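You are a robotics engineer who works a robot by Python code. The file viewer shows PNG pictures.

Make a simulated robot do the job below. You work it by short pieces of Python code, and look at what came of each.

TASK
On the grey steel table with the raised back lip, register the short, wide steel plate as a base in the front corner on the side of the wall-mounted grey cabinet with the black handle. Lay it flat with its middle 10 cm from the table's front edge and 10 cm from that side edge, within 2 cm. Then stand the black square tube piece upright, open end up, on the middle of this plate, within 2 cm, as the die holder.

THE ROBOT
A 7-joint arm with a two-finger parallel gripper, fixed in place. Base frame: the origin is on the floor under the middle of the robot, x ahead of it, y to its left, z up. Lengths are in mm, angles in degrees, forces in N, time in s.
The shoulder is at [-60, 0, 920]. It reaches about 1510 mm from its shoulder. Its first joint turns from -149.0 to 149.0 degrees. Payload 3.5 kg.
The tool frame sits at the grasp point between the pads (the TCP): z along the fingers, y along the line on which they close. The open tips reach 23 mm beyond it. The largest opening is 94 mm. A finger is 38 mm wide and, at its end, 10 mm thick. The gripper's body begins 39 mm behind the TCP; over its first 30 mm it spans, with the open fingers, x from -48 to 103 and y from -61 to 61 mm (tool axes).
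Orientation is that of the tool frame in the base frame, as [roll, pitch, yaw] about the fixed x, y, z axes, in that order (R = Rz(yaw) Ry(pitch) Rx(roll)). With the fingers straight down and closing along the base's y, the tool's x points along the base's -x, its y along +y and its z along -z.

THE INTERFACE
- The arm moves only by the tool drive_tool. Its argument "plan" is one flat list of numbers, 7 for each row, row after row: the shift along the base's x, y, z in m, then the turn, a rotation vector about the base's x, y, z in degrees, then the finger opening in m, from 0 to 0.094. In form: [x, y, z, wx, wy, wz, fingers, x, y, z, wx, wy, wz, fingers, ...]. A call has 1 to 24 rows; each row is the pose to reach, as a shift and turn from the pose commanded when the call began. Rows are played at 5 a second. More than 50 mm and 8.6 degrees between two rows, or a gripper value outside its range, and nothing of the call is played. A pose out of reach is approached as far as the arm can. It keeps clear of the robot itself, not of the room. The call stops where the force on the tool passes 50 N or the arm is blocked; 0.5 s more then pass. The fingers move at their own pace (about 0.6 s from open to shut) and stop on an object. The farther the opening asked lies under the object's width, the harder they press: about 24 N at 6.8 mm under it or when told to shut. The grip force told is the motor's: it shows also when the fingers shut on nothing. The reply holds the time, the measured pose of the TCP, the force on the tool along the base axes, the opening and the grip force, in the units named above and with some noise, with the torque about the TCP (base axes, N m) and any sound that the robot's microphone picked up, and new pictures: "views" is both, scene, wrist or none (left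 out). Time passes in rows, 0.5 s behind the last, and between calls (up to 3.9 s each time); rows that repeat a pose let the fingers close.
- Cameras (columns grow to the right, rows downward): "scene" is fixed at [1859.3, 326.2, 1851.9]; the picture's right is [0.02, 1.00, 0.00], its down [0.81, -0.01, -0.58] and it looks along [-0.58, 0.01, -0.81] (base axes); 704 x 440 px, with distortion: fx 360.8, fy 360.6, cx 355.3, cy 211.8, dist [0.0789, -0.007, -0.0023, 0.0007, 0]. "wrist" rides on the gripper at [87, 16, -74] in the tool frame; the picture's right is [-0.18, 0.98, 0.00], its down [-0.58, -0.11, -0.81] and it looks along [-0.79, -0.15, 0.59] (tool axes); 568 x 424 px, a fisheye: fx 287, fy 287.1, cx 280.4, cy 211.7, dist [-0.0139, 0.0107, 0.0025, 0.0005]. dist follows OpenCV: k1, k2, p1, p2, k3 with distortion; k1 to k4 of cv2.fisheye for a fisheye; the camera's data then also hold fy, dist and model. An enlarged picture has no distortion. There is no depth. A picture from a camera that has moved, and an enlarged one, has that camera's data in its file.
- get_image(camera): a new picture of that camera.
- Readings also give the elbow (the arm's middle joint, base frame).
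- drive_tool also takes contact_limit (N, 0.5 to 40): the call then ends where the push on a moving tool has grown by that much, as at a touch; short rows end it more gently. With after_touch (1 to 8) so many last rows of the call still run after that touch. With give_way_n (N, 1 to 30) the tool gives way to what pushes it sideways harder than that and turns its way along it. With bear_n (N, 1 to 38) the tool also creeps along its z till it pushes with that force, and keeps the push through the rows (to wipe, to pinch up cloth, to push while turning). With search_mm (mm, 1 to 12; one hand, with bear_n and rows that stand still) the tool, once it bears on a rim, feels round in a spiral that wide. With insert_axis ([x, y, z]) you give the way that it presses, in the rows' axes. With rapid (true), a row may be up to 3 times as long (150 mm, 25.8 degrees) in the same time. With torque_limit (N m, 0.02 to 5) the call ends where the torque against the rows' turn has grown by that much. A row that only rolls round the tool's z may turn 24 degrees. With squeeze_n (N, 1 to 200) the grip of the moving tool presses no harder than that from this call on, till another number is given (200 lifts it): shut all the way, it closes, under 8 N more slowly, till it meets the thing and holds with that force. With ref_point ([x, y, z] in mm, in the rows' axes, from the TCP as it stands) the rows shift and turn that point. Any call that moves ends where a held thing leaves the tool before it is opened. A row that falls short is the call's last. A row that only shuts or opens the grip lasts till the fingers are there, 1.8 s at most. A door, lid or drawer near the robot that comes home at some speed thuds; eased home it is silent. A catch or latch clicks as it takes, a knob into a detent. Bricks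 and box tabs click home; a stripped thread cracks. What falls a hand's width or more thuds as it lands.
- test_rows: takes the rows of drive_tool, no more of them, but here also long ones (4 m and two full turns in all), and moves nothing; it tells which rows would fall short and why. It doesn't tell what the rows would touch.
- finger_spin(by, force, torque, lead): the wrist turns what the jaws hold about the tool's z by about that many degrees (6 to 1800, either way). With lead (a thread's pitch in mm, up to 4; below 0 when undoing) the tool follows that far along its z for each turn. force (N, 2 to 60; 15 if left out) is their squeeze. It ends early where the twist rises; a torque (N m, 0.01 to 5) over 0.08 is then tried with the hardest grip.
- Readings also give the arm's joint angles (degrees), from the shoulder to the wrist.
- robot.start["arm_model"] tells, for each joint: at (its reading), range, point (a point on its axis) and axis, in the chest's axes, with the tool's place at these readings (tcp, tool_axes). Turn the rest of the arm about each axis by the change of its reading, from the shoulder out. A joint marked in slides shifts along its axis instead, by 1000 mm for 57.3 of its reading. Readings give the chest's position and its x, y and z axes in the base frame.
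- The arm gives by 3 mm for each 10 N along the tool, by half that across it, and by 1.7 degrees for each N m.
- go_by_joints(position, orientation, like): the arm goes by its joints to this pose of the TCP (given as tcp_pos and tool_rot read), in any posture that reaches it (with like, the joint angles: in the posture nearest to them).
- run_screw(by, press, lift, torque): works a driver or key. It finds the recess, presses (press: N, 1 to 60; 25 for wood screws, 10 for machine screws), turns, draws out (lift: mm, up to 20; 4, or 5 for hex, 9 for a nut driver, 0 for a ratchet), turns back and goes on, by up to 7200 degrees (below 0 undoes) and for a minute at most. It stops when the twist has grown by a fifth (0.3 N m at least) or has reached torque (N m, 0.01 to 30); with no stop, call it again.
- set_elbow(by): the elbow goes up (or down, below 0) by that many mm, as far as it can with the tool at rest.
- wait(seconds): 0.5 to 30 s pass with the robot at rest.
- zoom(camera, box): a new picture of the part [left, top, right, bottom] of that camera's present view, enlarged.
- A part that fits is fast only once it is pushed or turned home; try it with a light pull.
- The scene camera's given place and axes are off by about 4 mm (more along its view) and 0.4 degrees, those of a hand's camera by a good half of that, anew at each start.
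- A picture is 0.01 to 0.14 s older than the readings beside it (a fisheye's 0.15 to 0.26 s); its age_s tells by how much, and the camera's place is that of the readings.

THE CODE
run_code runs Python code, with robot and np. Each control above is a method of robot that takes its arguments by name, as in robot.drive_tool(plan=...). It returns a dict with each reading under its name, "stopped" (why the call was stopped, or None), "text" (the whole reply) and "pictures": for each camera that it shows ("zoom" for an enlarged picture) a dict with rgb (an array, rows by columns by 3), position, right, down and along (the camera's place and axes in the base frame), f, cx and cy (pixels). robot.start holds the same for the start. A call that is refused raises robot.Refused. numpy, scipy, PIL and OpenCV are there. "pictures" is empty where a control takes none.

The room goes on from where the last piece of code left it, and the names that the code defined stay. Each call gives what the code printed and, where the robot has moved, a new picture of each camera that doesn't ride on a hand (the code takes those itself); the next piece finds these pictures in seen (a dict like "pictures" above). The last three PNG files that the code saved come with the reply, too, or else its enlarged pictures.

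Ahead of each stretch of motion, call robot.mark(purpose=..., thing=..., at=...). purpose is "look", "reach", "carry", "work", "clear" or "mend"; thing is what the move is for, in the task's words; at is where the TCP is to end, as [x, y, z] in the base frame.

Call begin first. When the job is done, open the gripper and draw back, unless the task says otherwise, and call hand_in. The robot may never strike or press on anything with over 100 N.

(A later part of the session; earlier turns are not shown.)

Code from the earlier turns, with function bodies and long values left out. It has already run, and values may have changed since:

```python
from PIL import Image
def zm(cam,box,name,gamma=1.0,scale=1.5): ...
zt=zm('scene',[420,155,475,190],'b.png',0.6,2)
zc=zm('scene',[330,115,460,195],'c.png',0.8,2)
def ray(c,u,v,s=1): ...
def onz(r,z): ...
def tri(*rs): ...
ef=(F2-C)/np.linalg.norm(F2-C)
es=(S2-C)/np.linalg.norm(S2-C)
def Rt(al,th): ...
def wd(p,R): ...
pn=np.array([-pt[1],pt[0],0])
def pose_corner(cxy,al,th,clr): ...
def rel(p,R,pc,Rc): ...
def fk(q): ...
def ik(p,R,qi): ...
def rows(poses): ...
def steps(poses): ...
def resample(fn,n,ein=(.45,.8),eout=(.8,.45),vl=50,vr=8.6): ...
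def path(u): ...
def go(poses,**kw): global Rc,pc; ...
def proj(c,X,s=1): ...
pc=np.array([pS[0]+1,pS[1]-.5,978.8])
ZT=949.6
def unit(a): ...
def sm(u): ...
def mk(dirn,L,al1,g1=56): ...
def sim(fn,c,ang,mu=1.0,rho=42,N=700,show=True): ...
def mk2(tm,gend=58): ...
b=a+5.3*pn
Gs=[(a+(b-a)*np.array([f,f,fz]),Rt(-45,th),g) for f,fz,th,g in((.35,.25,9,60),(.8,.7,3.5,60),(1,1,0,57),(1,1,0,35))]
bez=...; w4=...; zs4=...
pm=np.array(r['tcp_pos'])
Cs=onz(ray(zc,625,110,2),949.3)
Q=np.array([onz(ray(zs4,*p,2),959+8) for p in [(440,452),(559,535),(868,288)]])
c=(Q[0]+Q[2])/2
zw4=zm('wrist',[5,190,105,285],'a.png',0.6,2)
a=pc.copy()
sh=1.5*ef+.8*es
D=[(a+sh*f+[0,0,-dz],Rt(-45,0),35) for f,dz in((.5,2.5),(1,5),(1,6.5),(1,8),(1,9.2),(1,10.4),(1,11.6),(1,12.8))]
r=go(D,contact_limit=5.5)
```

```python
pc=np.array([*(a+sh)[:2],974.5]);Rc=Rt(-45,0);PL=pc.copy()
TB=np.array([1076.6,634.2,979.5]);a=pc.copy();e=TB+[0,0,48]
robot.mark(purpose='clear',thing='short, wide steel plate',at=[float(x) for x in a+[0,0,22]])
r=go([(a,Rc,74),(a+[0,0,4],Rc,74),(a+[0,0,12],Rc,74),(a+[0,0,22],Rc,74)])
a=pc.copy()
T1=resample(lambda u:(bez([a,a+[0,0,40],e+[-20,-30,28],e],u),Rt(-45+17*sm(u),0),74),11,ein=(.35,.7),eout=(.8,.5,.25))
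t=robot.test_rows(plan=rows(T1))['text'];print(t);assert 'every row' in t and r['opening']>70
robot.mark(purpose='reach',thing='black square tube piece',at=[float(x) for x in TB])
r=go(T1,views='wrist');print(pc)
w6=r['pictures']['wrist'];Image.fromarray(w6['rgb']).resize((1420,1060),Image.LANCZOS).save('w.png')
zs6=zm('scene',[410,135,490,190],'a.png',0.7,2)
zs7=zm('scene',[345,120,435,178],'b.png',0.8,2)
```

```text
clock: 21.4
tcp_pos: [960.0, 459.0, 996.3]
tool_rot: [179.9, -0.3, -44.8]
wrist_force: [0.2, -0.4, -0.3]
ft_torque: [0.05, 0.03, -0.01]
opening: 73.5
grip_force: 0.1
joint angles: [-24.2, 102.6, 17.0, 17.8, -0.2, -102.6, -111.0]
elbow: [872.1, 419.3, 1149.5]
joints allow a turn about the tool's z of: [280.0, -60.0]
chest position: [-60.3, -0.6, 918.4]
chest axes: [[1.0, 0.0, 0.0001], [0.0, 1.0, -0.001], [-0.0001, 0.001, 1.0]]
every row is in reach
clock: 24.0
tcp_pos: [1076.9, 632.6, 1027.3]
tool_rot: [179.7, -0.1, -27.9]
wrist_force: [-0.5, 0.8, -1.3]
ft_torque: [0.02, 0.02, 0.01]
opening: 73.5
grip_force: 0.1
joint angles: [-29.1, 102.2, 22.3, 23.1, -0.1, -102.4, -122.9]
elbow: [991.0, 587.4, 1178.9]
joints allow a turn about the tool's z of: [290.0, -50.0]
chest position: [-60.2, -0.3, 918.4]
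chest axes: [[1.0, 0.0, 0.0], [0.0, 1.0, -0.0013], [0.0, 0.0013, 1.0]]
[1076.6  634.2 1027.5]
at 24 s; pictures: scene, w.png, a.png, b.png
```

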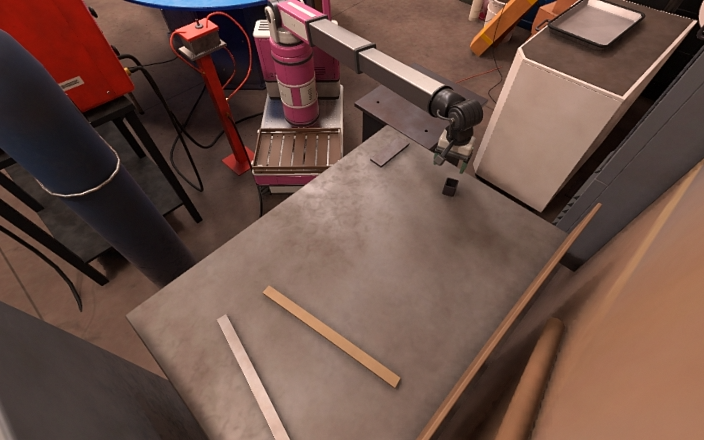

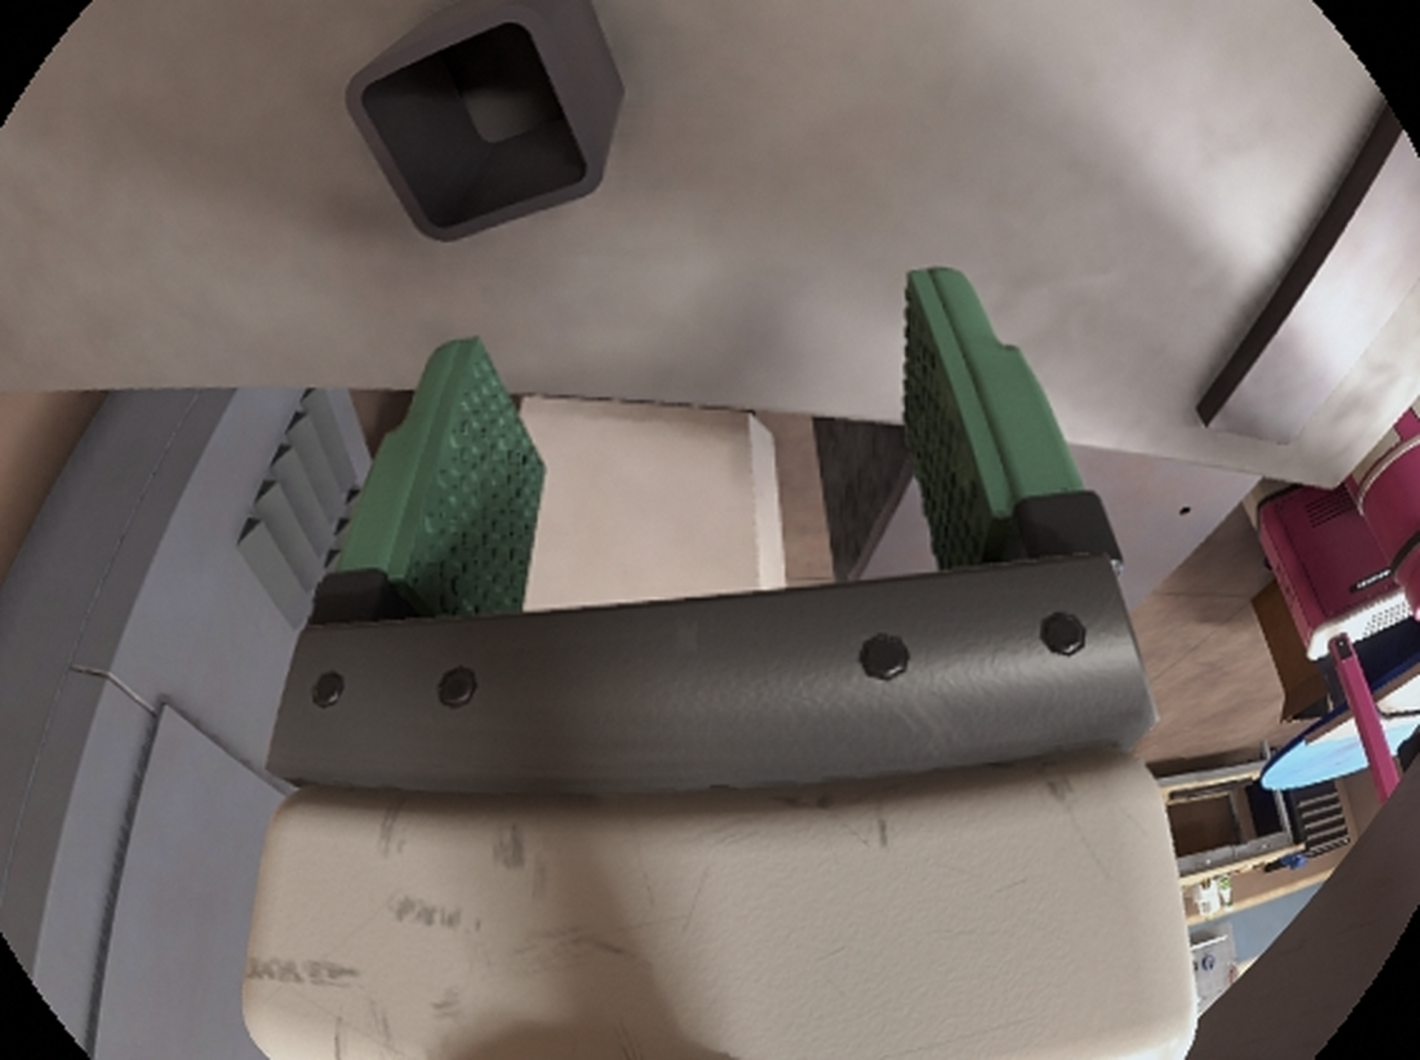

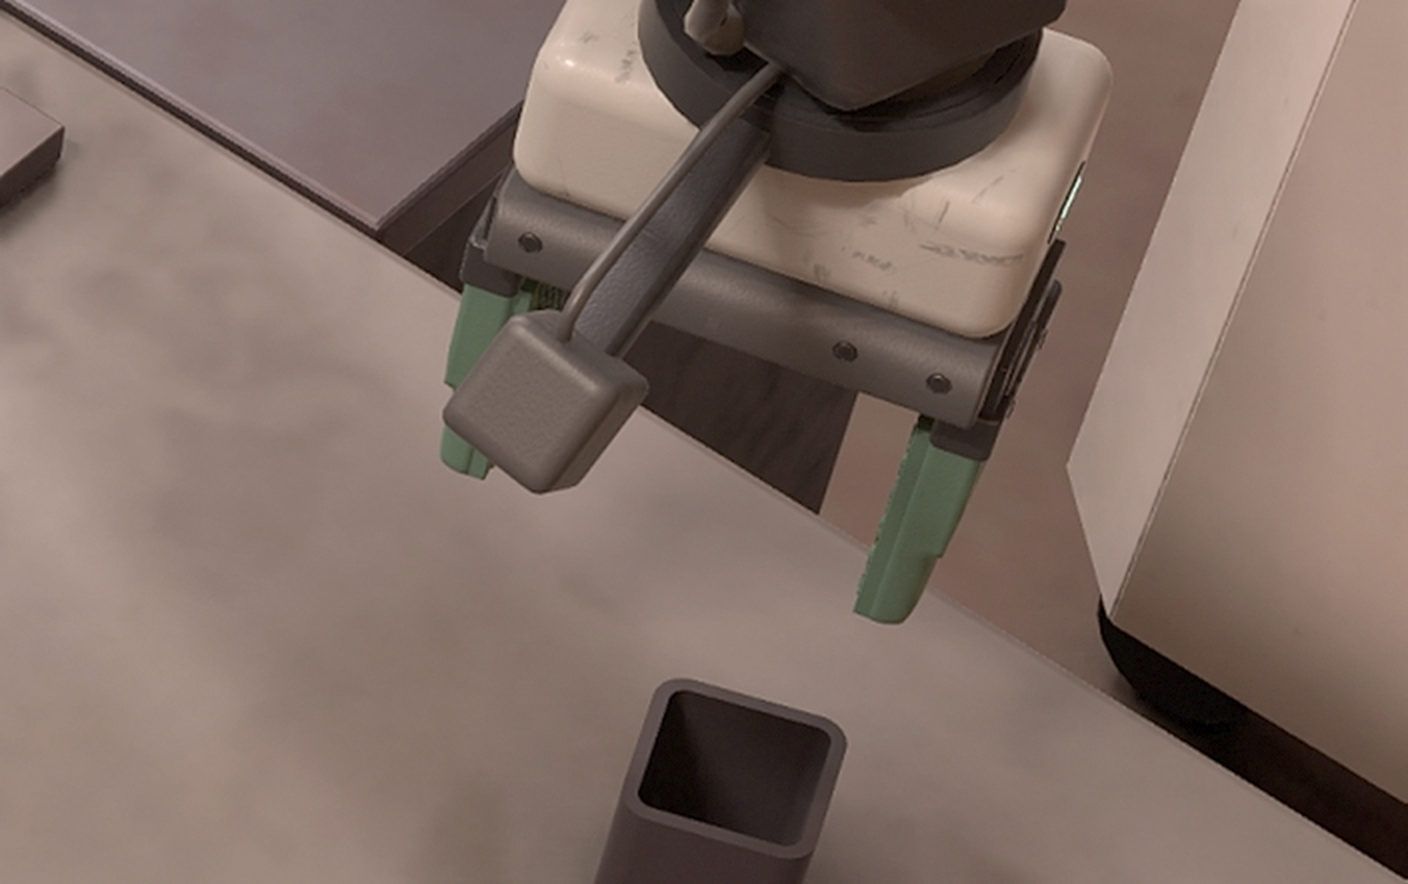

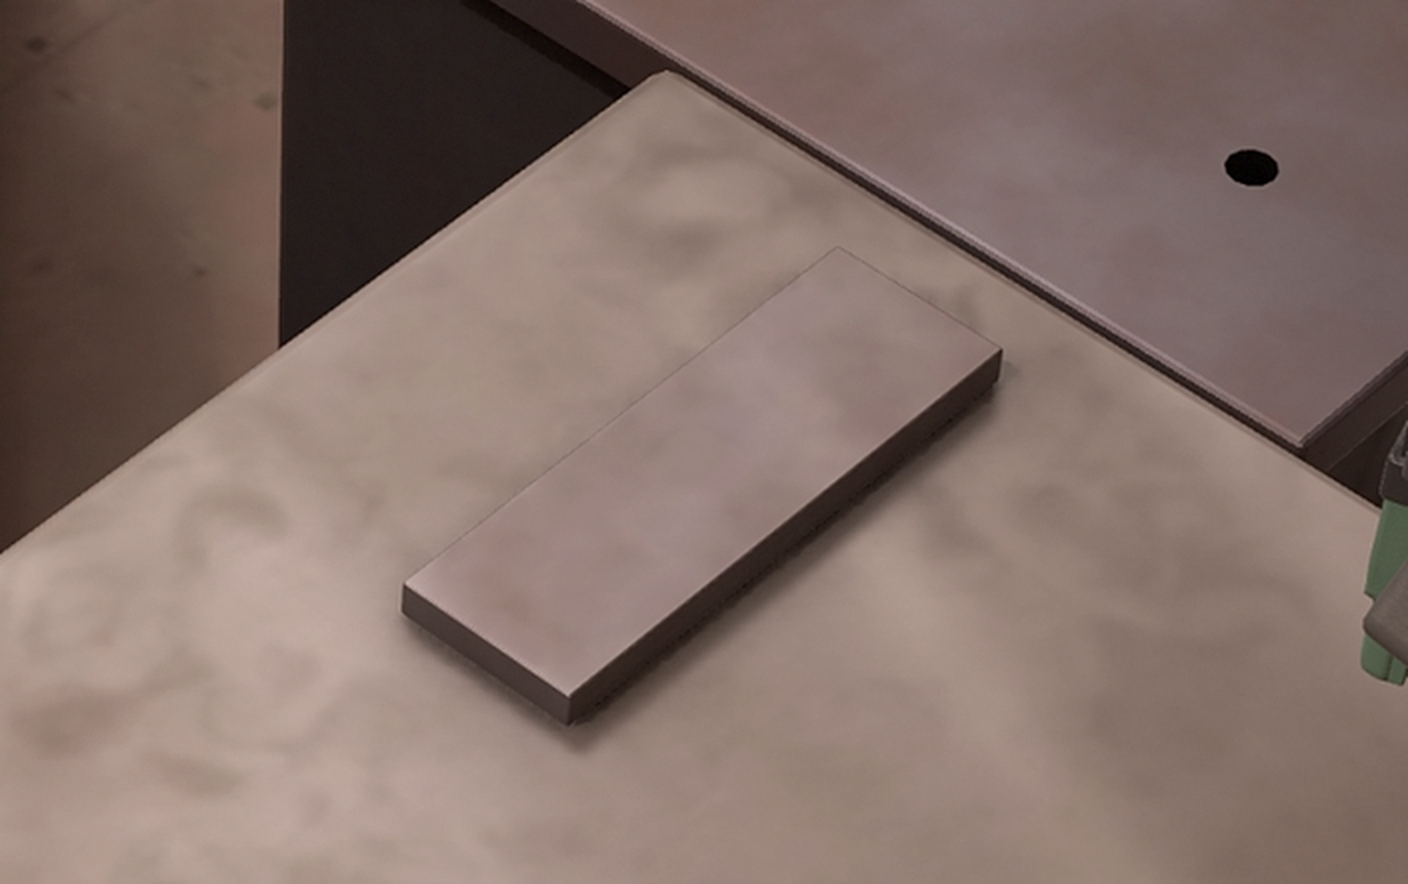

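```python
print(np.array([p for p,R,g in T1]))
Q=np.array([onz(ray(zs7,*p,2),959) for p in [(403,583),(569,696),(1002,349),(838,246)]]);PCs=Q.mean(0)
print('plate',PCs,(PCs-Cs)@ef,(PCs-Cs)@es)
zt2=zm('scene',[420,165,480,203],'a.png',0.6,2)
zw6=zm('wrist',[120,0,270,120],'b.png',0.6,2)
s=robot.get_image(camera='scene')['pictures']['scene'];Image.fromarray(s['rgb']).resize((1408,880),Image.LANCZOS).save('s.png')
```

```text
[[ 962.8  461.1 1005.1]
 [ 970.4  472.7 1016.9]
 [ 983.8  493.1 1026.9]
 [ 997.8  514.4 1033.4]
 [1012.   536.1 1037.6]
 [1026.4  558.  1040.1]
 [1040.9  580.  1040.8]
 [1055.3  602.  1039.2]
 [1066.7  619.2 1035.5]
 [1073.5  629.5 1031. ]
 [1076.6  634.2 1027.5]]
plate [966.4 462.3 959. ] 102.30979872256009 100.28672047884942
at 24 s; pictures: a.png, b.png, s.png
```

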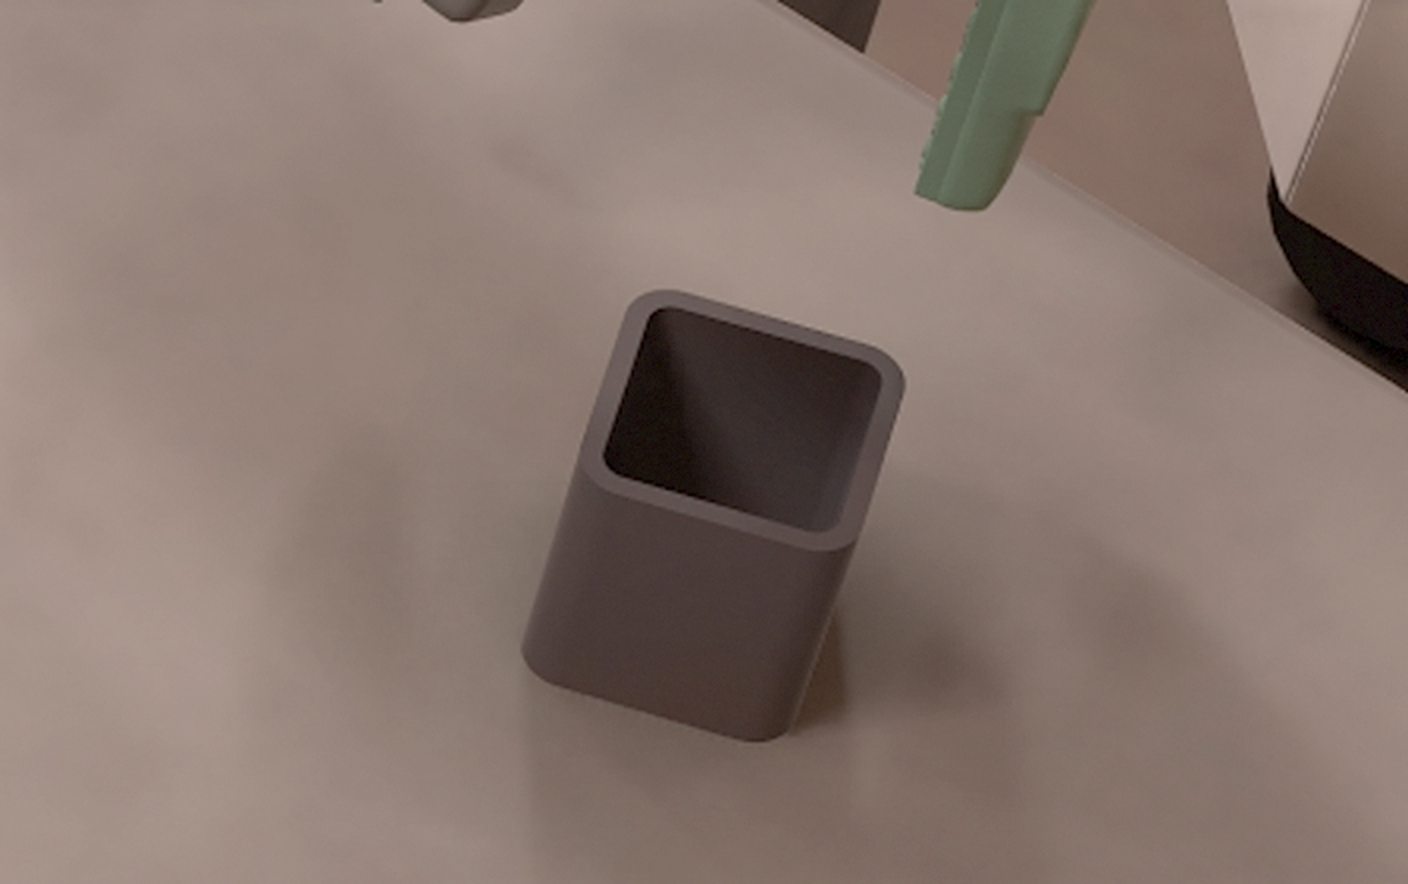

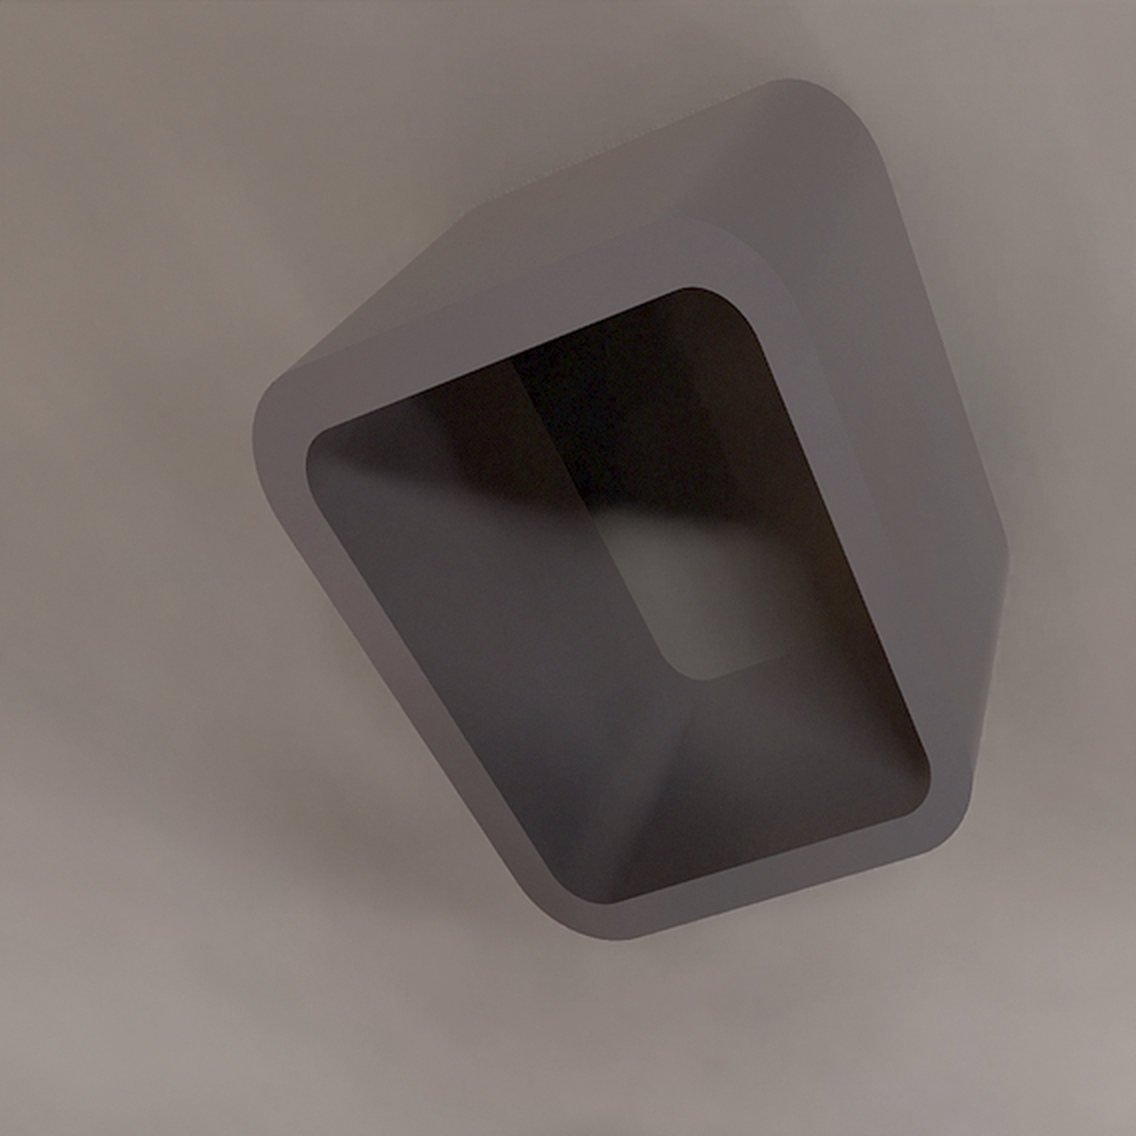

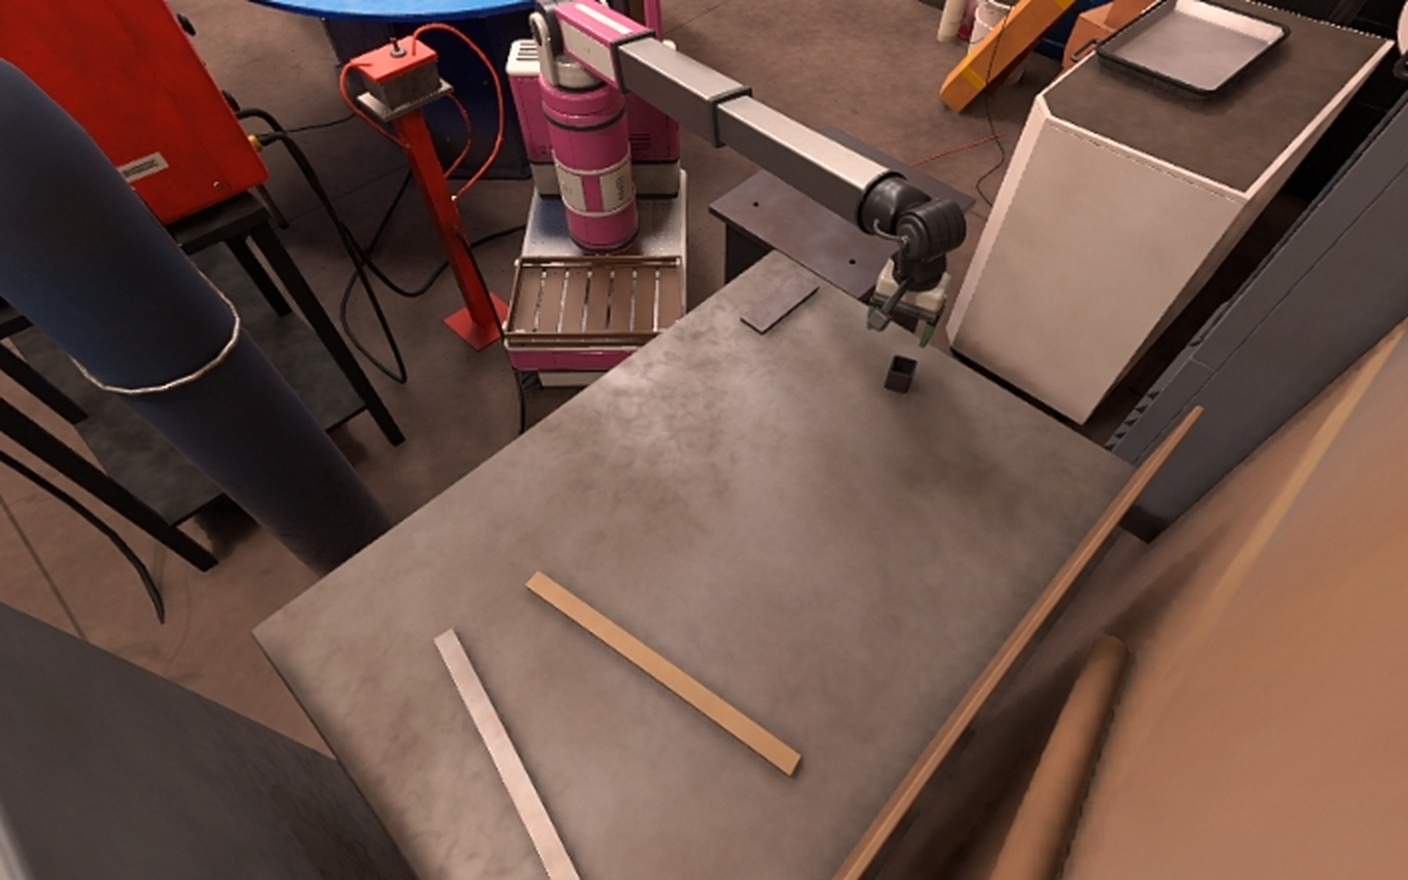

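```python
def inter(a,b,c,d):
    l=np.cross([*a,1],[*b,1]);m=np.cross([*c,1],[*d,1]);x=np.cross(l,m);return x[:2]/x[2]
Ls=[((330,428),(675,291)),((762,345),(926,755)),((905,815),(625,902)),((560,878),(316,503))]
cw=[inter(*Ls[i],*Ls[(i+1)%4]) for i in range(4)]
for zz in (986,988,990.3):
    T=np.array([onz(ray(zw6,*p,2),zz) for p in cw]);print(zz,T.mean(0),[round(np.linalg.norm(T[i]-T[(i+1)%4]),1) for i in range(4)],[round(np.degrees(np.arctan2(*(T[i]-T[(i+1)%4])[1::-1]))%90-90,1) for i in range(4)])
Ls2=[((675,306),(862,358)),((881,383),(840,520)),((815,532),(622,477)),((604,452),(648,320))]
cs=[inter(*Ls2[i],*Ls2[(i+1)%4]) for i in range(4)]
T=np.array([onz(ray(zt2,*p,2),990.3) for p in cs]);print(T.mean(0),[round(np.linalg.norm(T[i]-T[(i+1)%4]),1) for i in range(4)],[round(np.degrees(np.arctan2(*(T[i]-T[(i+1)%4])[1::-1]))%90-90,1) for i in range(4)])
X=pc+Rc@np.array([19,-37.7,23]);print('scene offset',onz(ray(zt2,915,192,2),X[2])-X)
TB=np.r_[T.mean(0)[:2]-[4,3],982]
for th in (15,20,25,30,35): print(th,wd(TB,Rt(-23,th)),wd(TB+[0,0,30],Rt(-23,th)))
```

```text
986 [1135.8  634.7  986. ] [np.float64(31.5), np.float64(31.1), np.float64(31.8), np.float64(31.7)] [np.float64(-23.4), np.float64(-22.7), np.float64(-22.3), np.float64(-23.2)]
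988 [1136.   633.7  988. ] [np.float64(31.0), np.float64(30.6), np.float64(31.3), np.float64(31.2)] [np.float64(-23.4), np.float64(-22.7), np.float64(-22.3), np.float64(-23.2)]
990.3 [1136.2  632.5  990.3] [np.float64(30.4), np.float64(29.9), np.float64(30.6), np.float64(30.5)] [np.float64(-23.4), np.float64(-22.7), np.float64(-22.3), np.float64(-23.2)]
[1141.   636.4  990.3] [np.float64(32.1), np.float64(31.8), np.float64(32.0), np.float64(31.6)] [np.float64(-22.5), np.float64(-22.3), np.float64(-22.9), np.float64(-22.2)]
scene offset [3.  2.5 0. ]
15 1345.9493248793563 1351.3378332861469
20 1336.6279328607359 1341.9530016919648
25 1327.4726412608939 1332.7050347538993
30 1318.5573023757727 1323.6679122104345
35 1309.9553450537578 1314.9154555073007
at 24 s; pictures: none, as the robot has not moved
```

```python
AT,TT=-22.7,23
TC=np.array([1137.2,633.8,984.]);e=TC-3*unit(AT);a=pc.copy()
fn=lambda u:(bez([a,a+22*unit(AT+90)+20*unit(AT)+[0,0,3],e-14*unit(AT)+[0,0,32],e],u),Rt(-28+(AT+28)*sm(u/.6),TT*(1-(1-min(u/.8,1))**2)),74)
T2=resample(fn,9,vl=20,vr=6,ein=(.45,.85),eout=(.8,.4));print(*steps(T2),np.array([wd(p,R) for p,R,g in T2]),sep='\n')
for p,R,g in T2: print(round((p-TC)@unit(AT+90),1),round((p+R@[-19,0,23])[2],1),end=' | ')
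t=robot.test_rows(plan=rows(T2))['text'];print(t);assert 'every row' in t and max(wd(p,R) for p,R,g in T2)<1342
robot.mark(purpose='reach',thing='black square tube piece',at=[float(x) for x in e])
r=go(T2,views='wrist')
w7=r['pictures']['wrist'];Image.fromarray(w7['rgb']).resize((1420,1060),Image.LANCZOS).save('w.png')
zs8=zm('scene',[410,150,490,205],'a.png',0.7,2)
```

```text
[ 3.1  6.   7.2  7.7  9.5 14.1 14.9 11.9  5.9]
[2.  3.8 4.5 4.5 4.5 3.7 0.9 0.  0. ]
[1330.9 1330.5 1329.6 1328.  1326.  1325.4 1327.5 1329.2 1329.7]
-20.7 1004.1 | -16.6 1003.1 | -12.1 1001.2 | -8.0 998.2 | -4.3 993.2 | -1.3 983.3 | -0.2 971.2 | -0.0 960.8 | 0.0 955.4 | every row is in reach
clock: 26.1
tcp_pos: [1133.6, 634.1, 982.8]
tool_rot: [-180.0, -22.8, -22.8]
wrist_force: [0.3, 0.4, 0.4]
ft_torque: [-0.01, 0.0, -0.01]
opening: 73.5
grip_force: 0.0
joint angles: [-30.2, 99.7, 22.2, 23.0, -17.9, -85.6, -127.9]
elbow: [986.9, 610.2, 1127.8]
joints allow a turn about the tool's z of: [300.0, -40.0]
chest position: [-60.2, -0.3, 918.4]
chest axes: [[1.0, 0.0001, 0.0], [-0.0001, 1.0, -0.0013], [0.0, 0.0013, 1.0]]
at 26 s; pictures: scene, w.png, a.png
```

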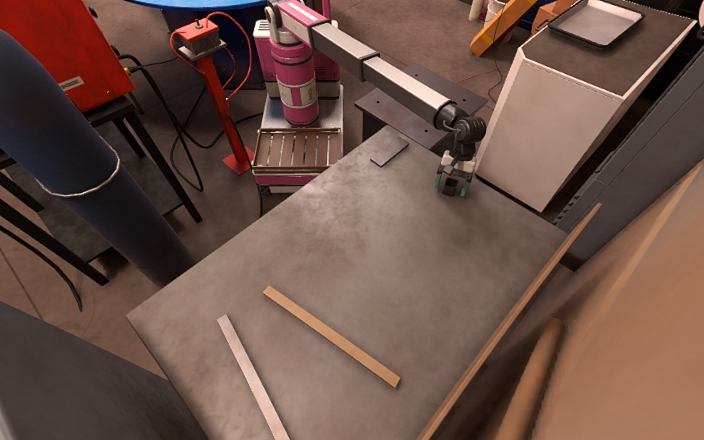

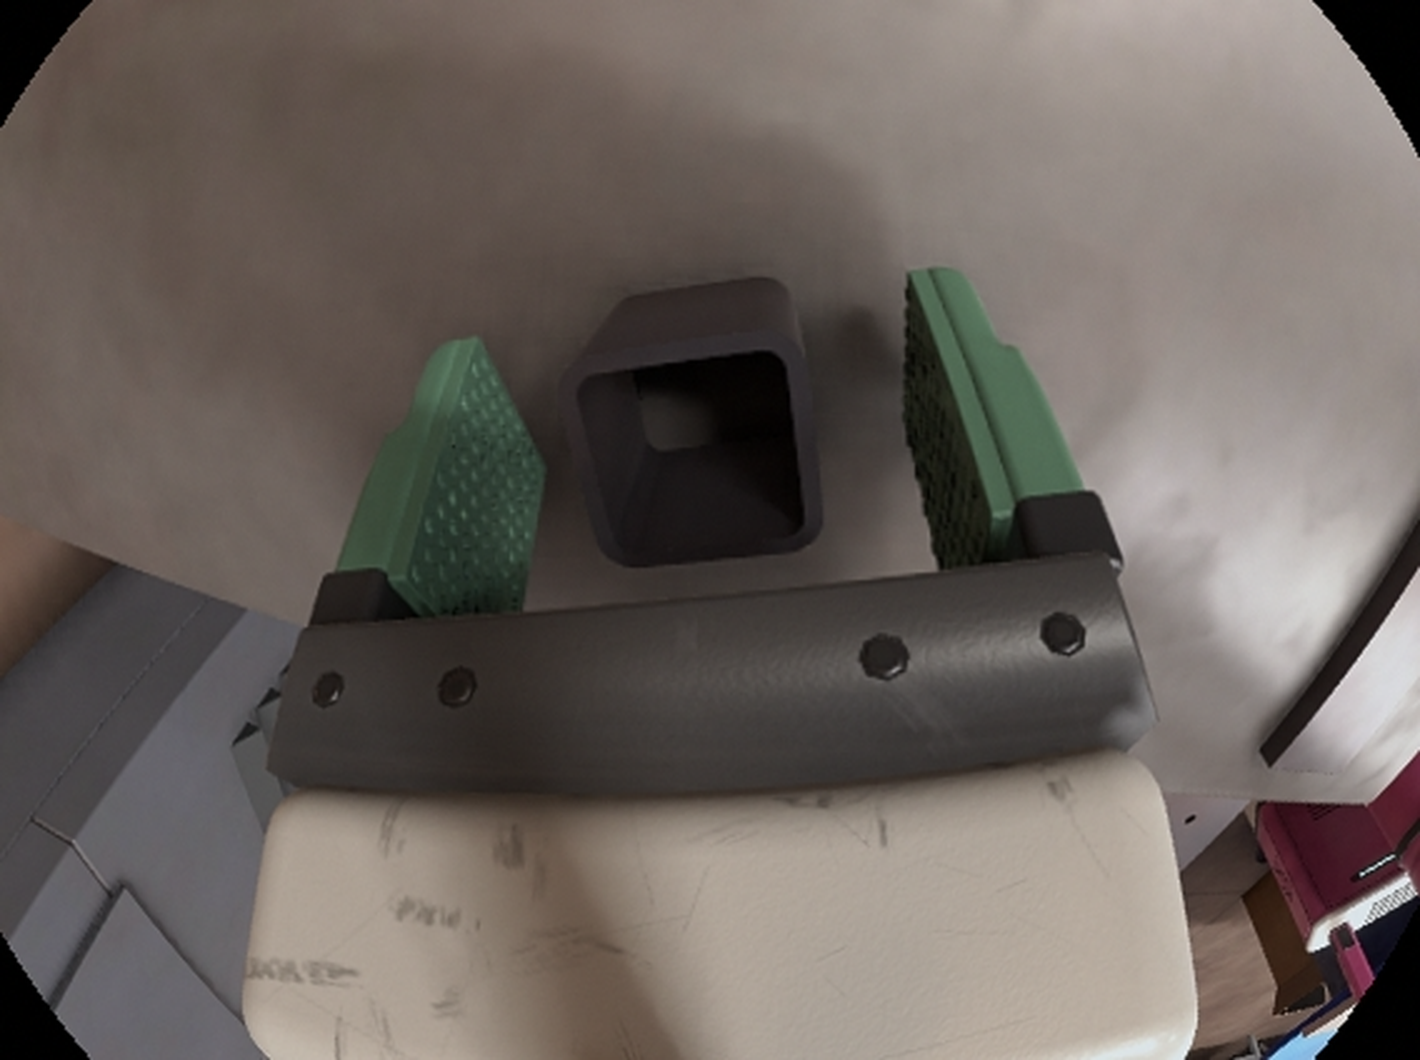

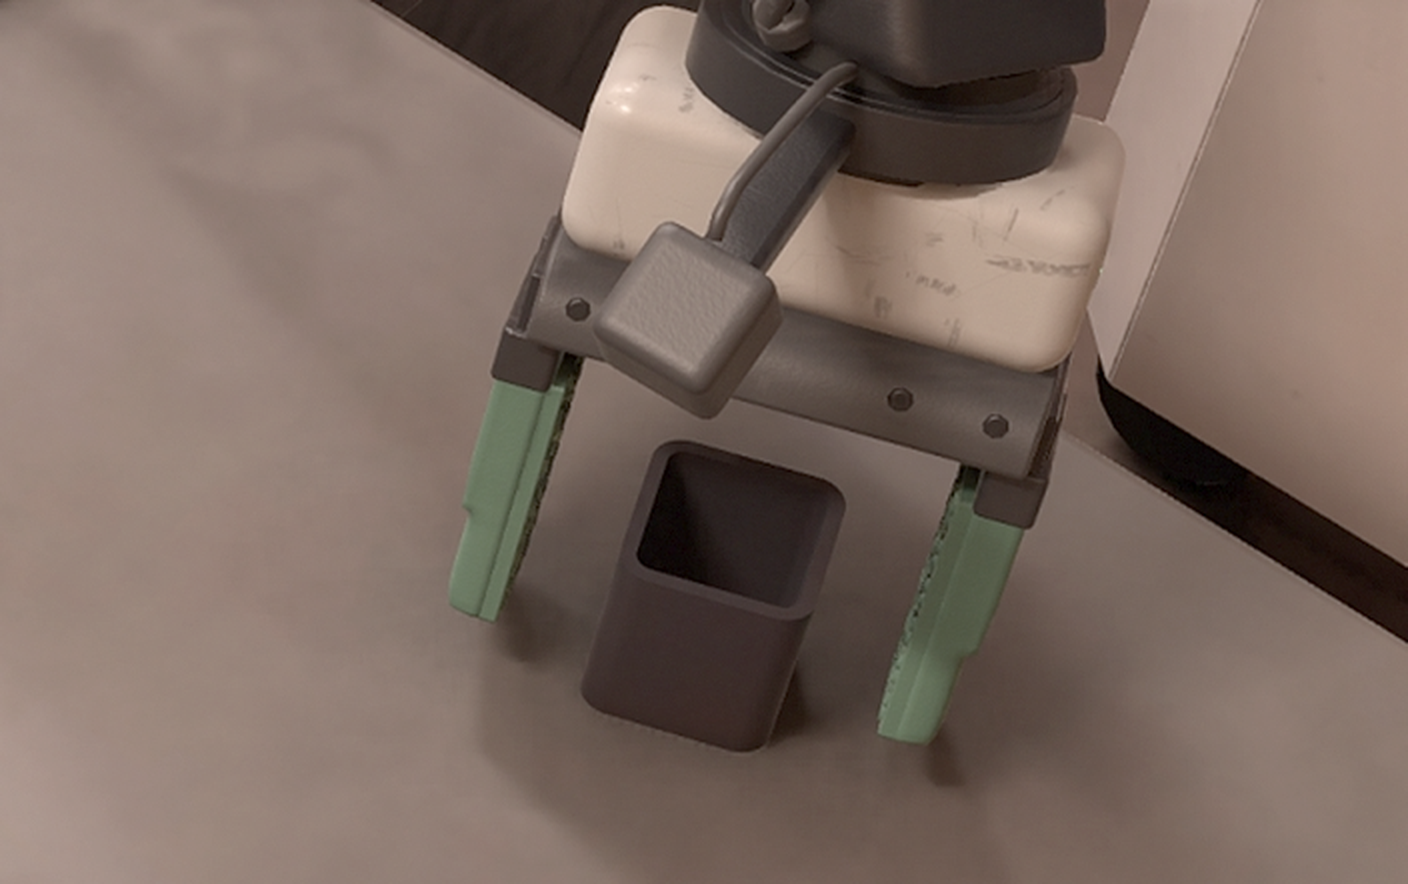

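```python
r=go([(pc,Rc,24)])
if r['stopped'] is None and 33<r['opening']<41 and r['grip_force']>15:
    GT=np.array([961.8,459,984+10.])-3*unit(-45);a=pc.copy();e=GT+[0,0,7]
    T3=resample(lambda u:(bez([a,a+[0,0,55],(a+e)/2+[0,0,40],e+[0,0,40],e],u),Rt(AT+(-45-AT)*sm((u-.12)/.85),TT),24),14,ein=(.2,.45,.8),eout=(.85,.6,.35,.15))
    t=robot.test_rows(plan=rows(T3))['text'];print(t,max(wd(p,R) for p,R,g in T3));assert 'every row' in t
    robot.mark(purpose='carry',thing='black square tube piece',at=[float(x) for x in GT])
    r=go(T3,views='wrist');print(pc)
    w8=r['pictures']['wrist'];Image.fromarray(w8['rgb']).resize((1420,1060),Image.LANCZOS).save('w.png')
    zs9=zm('scene',[345,120,435,178],'a.png',0.8,2)
```

```text
clock: 27.0
tcp_pos: [1133.6, 633.8, 983.2]
tool_rot: [-179.9, -22.9, -22.7]
wrist_force: [0.0, -1.0, 2.0]
mean force: [0.19, 0.24, 0.88]
ft_torque: [0.03, 0.03, -0.03]
opening: 38.1
grip_force: 24.8
joint angles: [-30.2, 99.7, 22.2, 23.0, -18.0, -85.6, -127.9]
elbow: [986.9, 610.2, 1127.8]
joints allow a turn about the tool's z of: [300.0, -40.0]
chest position: [-60.2, -0.4, 918.4]
chest axes: [[1.0, 0.0, 0.0], [0.0, 1.0, -0.0012], [0.0, 0.0012, 1.0]]
every row is in reach 1330.1965441902928
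clock: 30.1
tcp_pos: [959.9, 459.8, 1001.2]
tool_rot: [179.8, -22.8, -45.0]
wrist_force: [0.2, -0.9, -1.3]
ft_torque: [0.01, -0.02, 0.02]
opening: 38.1
grip_force: 23.9
joint angles: [-27.5, 102.4, 16.3, 17.1, -21.9, -95.0, -110.8]
elbow: [824.9, 461.1, 1140.6]
joints allow a turn about the tool's z of: [280.0, -60.0]
chest position: [-60.2, -0.5, 918.4]
chest axes: [[1.0, 0.0, 0.0], [0.0, 1.0, -0.0011], [0.0, 0.0011, 1.0]]
[ 959.7  461.1 1001. ]
at 30 s; pictures: scene, w.png, a.png
```

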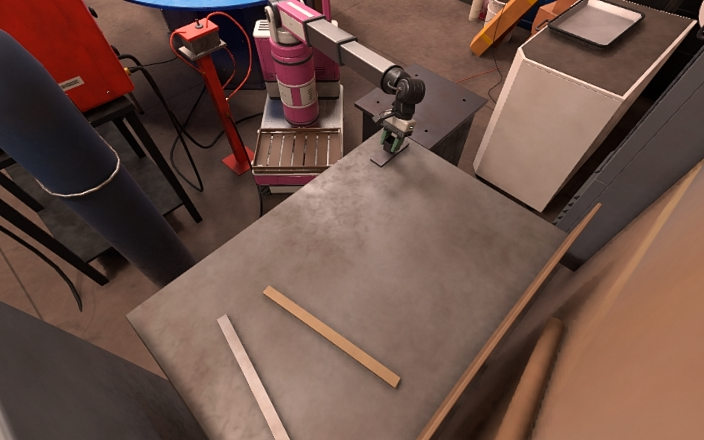

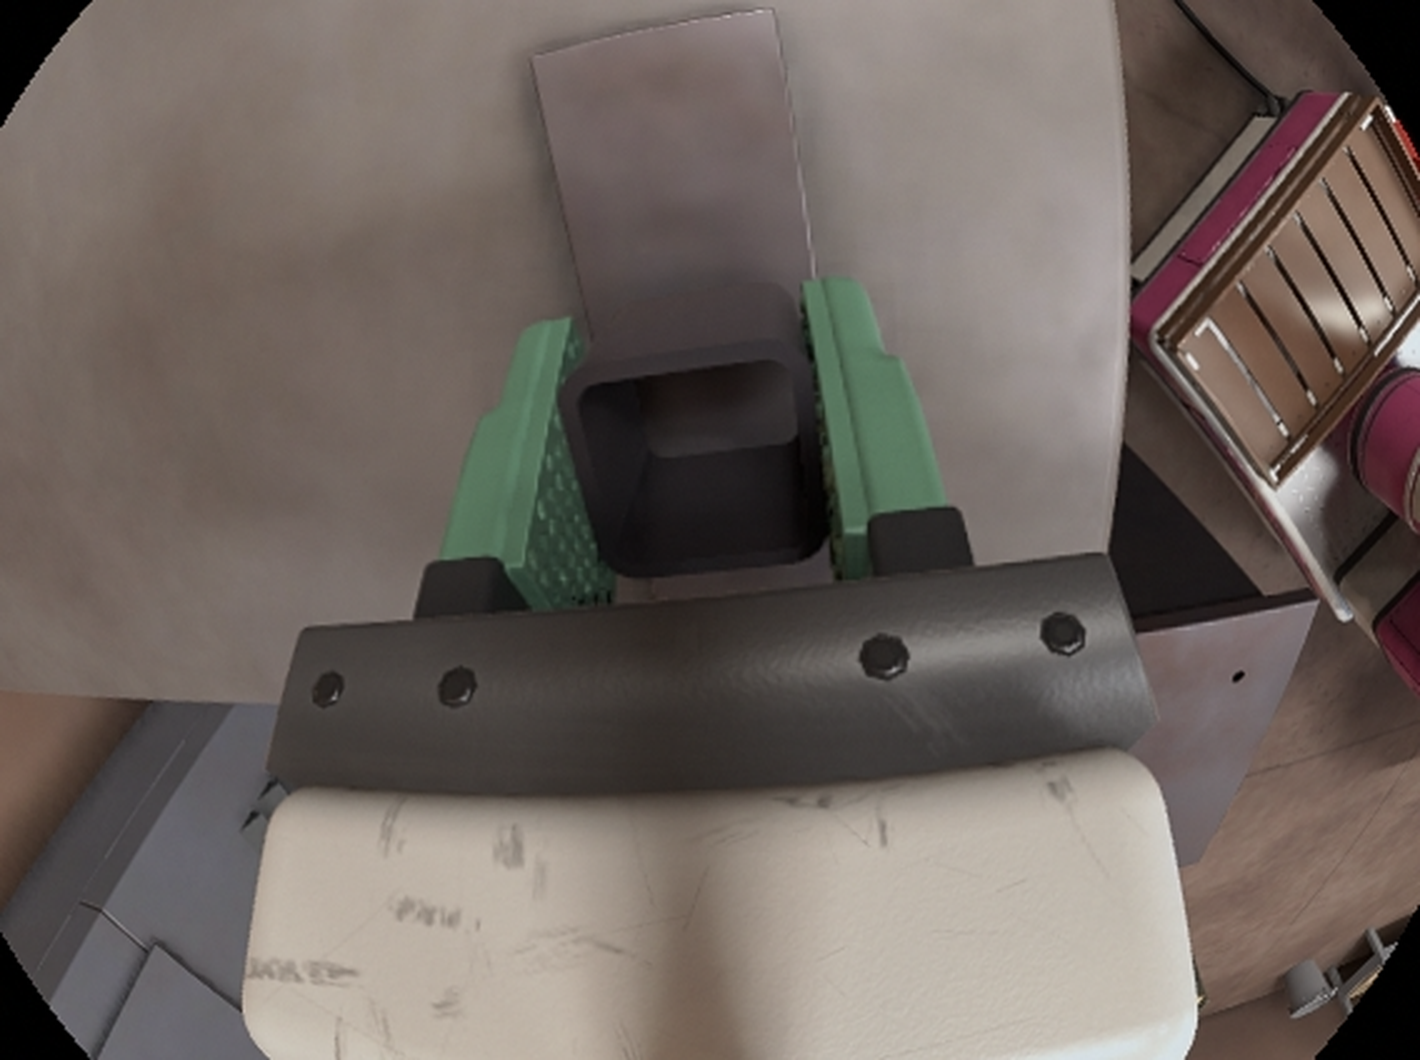

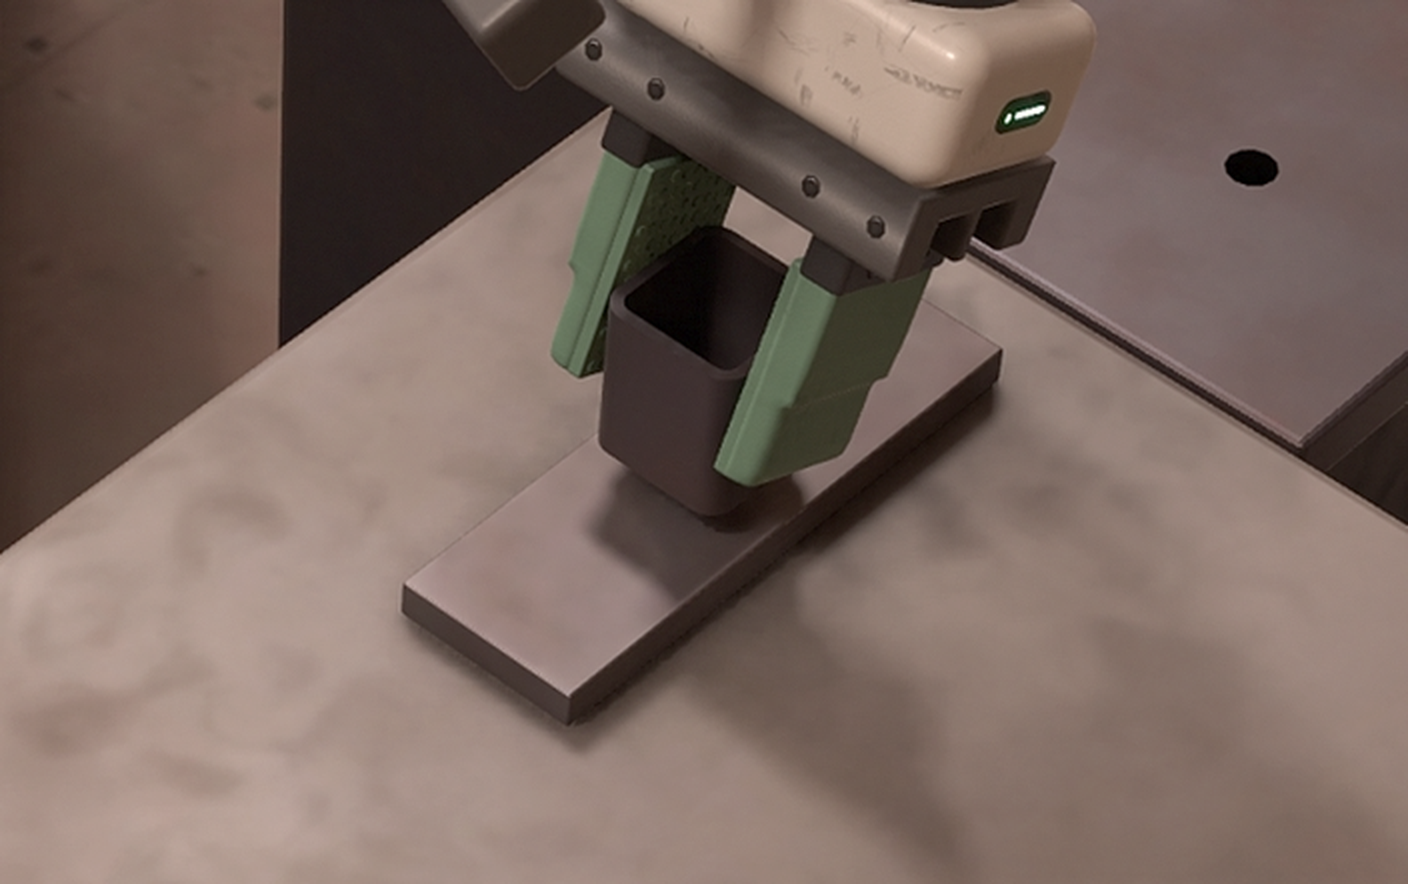

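```python
tc=onz(ray(zs9,722,302,2),1008.3);sh=PCs-tc;sh[2]=0;print(tc,sh,sh@ef,sh@es)
E=np.array([onz(ray(w8,*q,2.5),957.5) for q in((533,56),(773,9))]);fe=np.array([onz(ray(w8,*q,2.5),947.7) for q in((1117,20),(1131,250),(1122,450))])
print('wrist: width',np.linalg.norm(E[0]-E[1]),'middle from front',(E.mean(0)-fe)@es)
assert np.linalg.norm(sh)<6
a=pc.copy();Rp=Rc.copy()
D=[(a+sh*f+[0,0,-dz],Rp,24) for f,dz in((.5,2.5),(1,5),(1,6.5),(1,8),(1,9.2),(1,10.4),(1,11.6),(1,12.8))]
r=go(D,contact_limit=4)
zs9=zm('scene',[355,125,425,170],'a.png',0.8,2)
```

```text
[ 966.5  461.5 1008.3] [-0.1  0.8  0. ] -0.6473702338534528 0.45102323594400945
wrist: width 46.97641167439814 middle from front [99.  98.8 98.9]
clock: 32.0
tcp_pos: [960.5, 462.0, 994.4]
tool_rot: [179.8, -22.8, -45.0]
wrist_force: [0.5, 0.0, -1.1]
ft_torque: [0.02, -0.01, 0.0]
opening: 38.1
grip_force: 23.8
joint angles: [-27.6, 102.0, 16.3, 17.0, -21.9, -94.7, -110.6]
elbow: [828.3, 463.0, 1133.1]
joints allow a turn about the tool's z of: [280.0, -60.0]
chest position: [-60.2, -0.5, 918.4]
chest axes: [[1.0, 0.0, 0.0001], [0.0, 1.0, -0.0011], [-0.0001, 0.0011, 1.0]]
stopped in row 7: the force on the tool changed by as much as was asked; the commanded pose now lies on the row's line, as far along as the tool got
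at 32 s; pictures: scene, a.png
```

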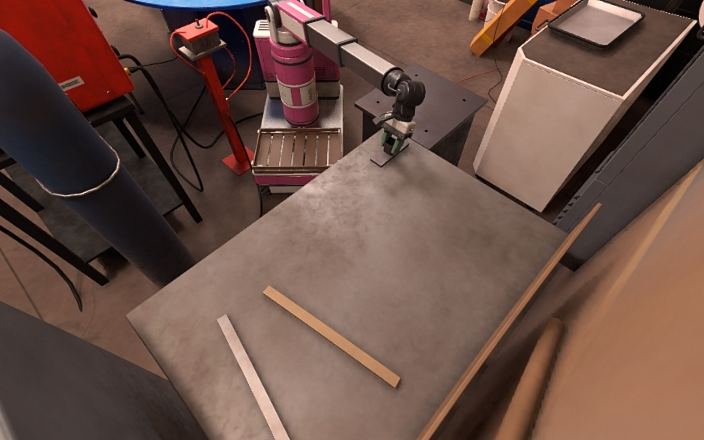

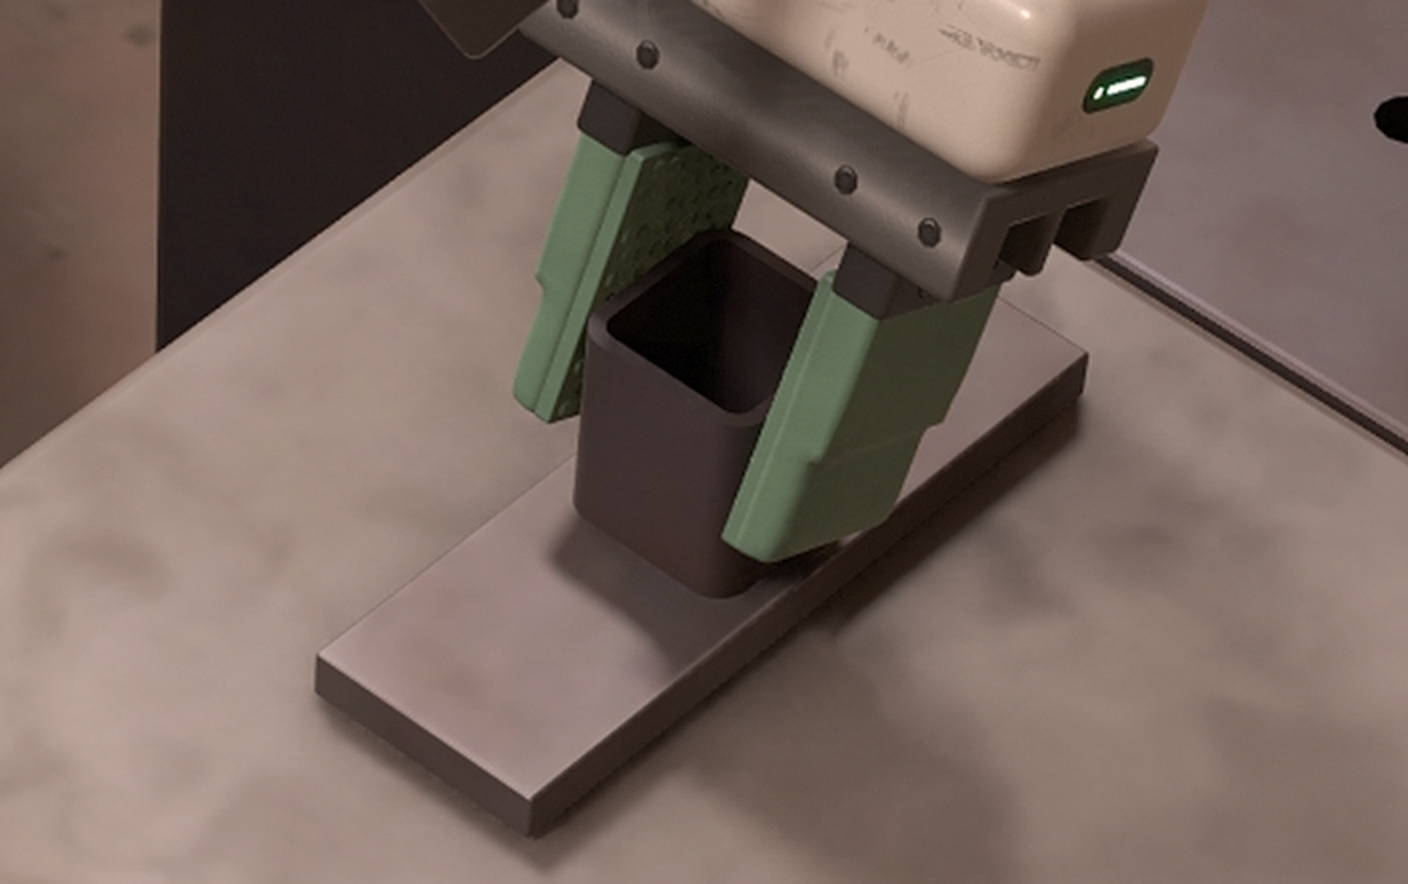

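```python
Rc=Rp;a=pc.copy();up=-Rp[:,2]*.7+np.array([0,0,.3]);up/=np.linalg.norm(up)
K=[(a,Rp,94)]+[(a+up*d,Rp,94) for d in(5,17,37,62,90,115,132,140)]
t=robot.test_rows(plan=rows(K))['text'];print(t);assert 'every row' in t
robot.mark(purpose='clear',thing='black square tube piece',at=[float(x) for x in K[-1][0]])
r=go(K,views='wrist')
Image.fromarray(r['pictures']['wrist']['rgb']).resize((1136,848),Image.LANCZOS).save('w.png')
zf=zm('scene',[345,120,435,178],'a.png',0.8,2)
print('plate middle at tube-top height ->',proj(zf,np.r_[PCs[:2],1000],2))
```

```text
every row is in reach
clock: 34.8
tcp_pos: [930.7, 489.9, 1127.6]
tool_rot: [179.6, -23.0, -44.9]
wrist_force: [-0.3, 0.2, 0.6]
ft_torque: [0.0, 0.01, -0.01]
opening: 93.9
grip_force: 0.0
joint angles: [-29.6, 108.7, 17.0, 17.7, -22.7, -101.6, -111.4]
elbow: [802.5, 492.7, 1255.4]
joints allow a turn about the tool's z of: [280.0, -60.0]
chest position: [-60.3, -0.5, 918.4]
chest axes: [[1.0, 0.0, 0.0001], [0.0, 1.0, -0.0011], [-0.0001, 0.0011, 1.0]]
plate middle at tube-top height -> [[722.4 329.4]]
at 35 s; pictures: scene, w.png, a.png
```

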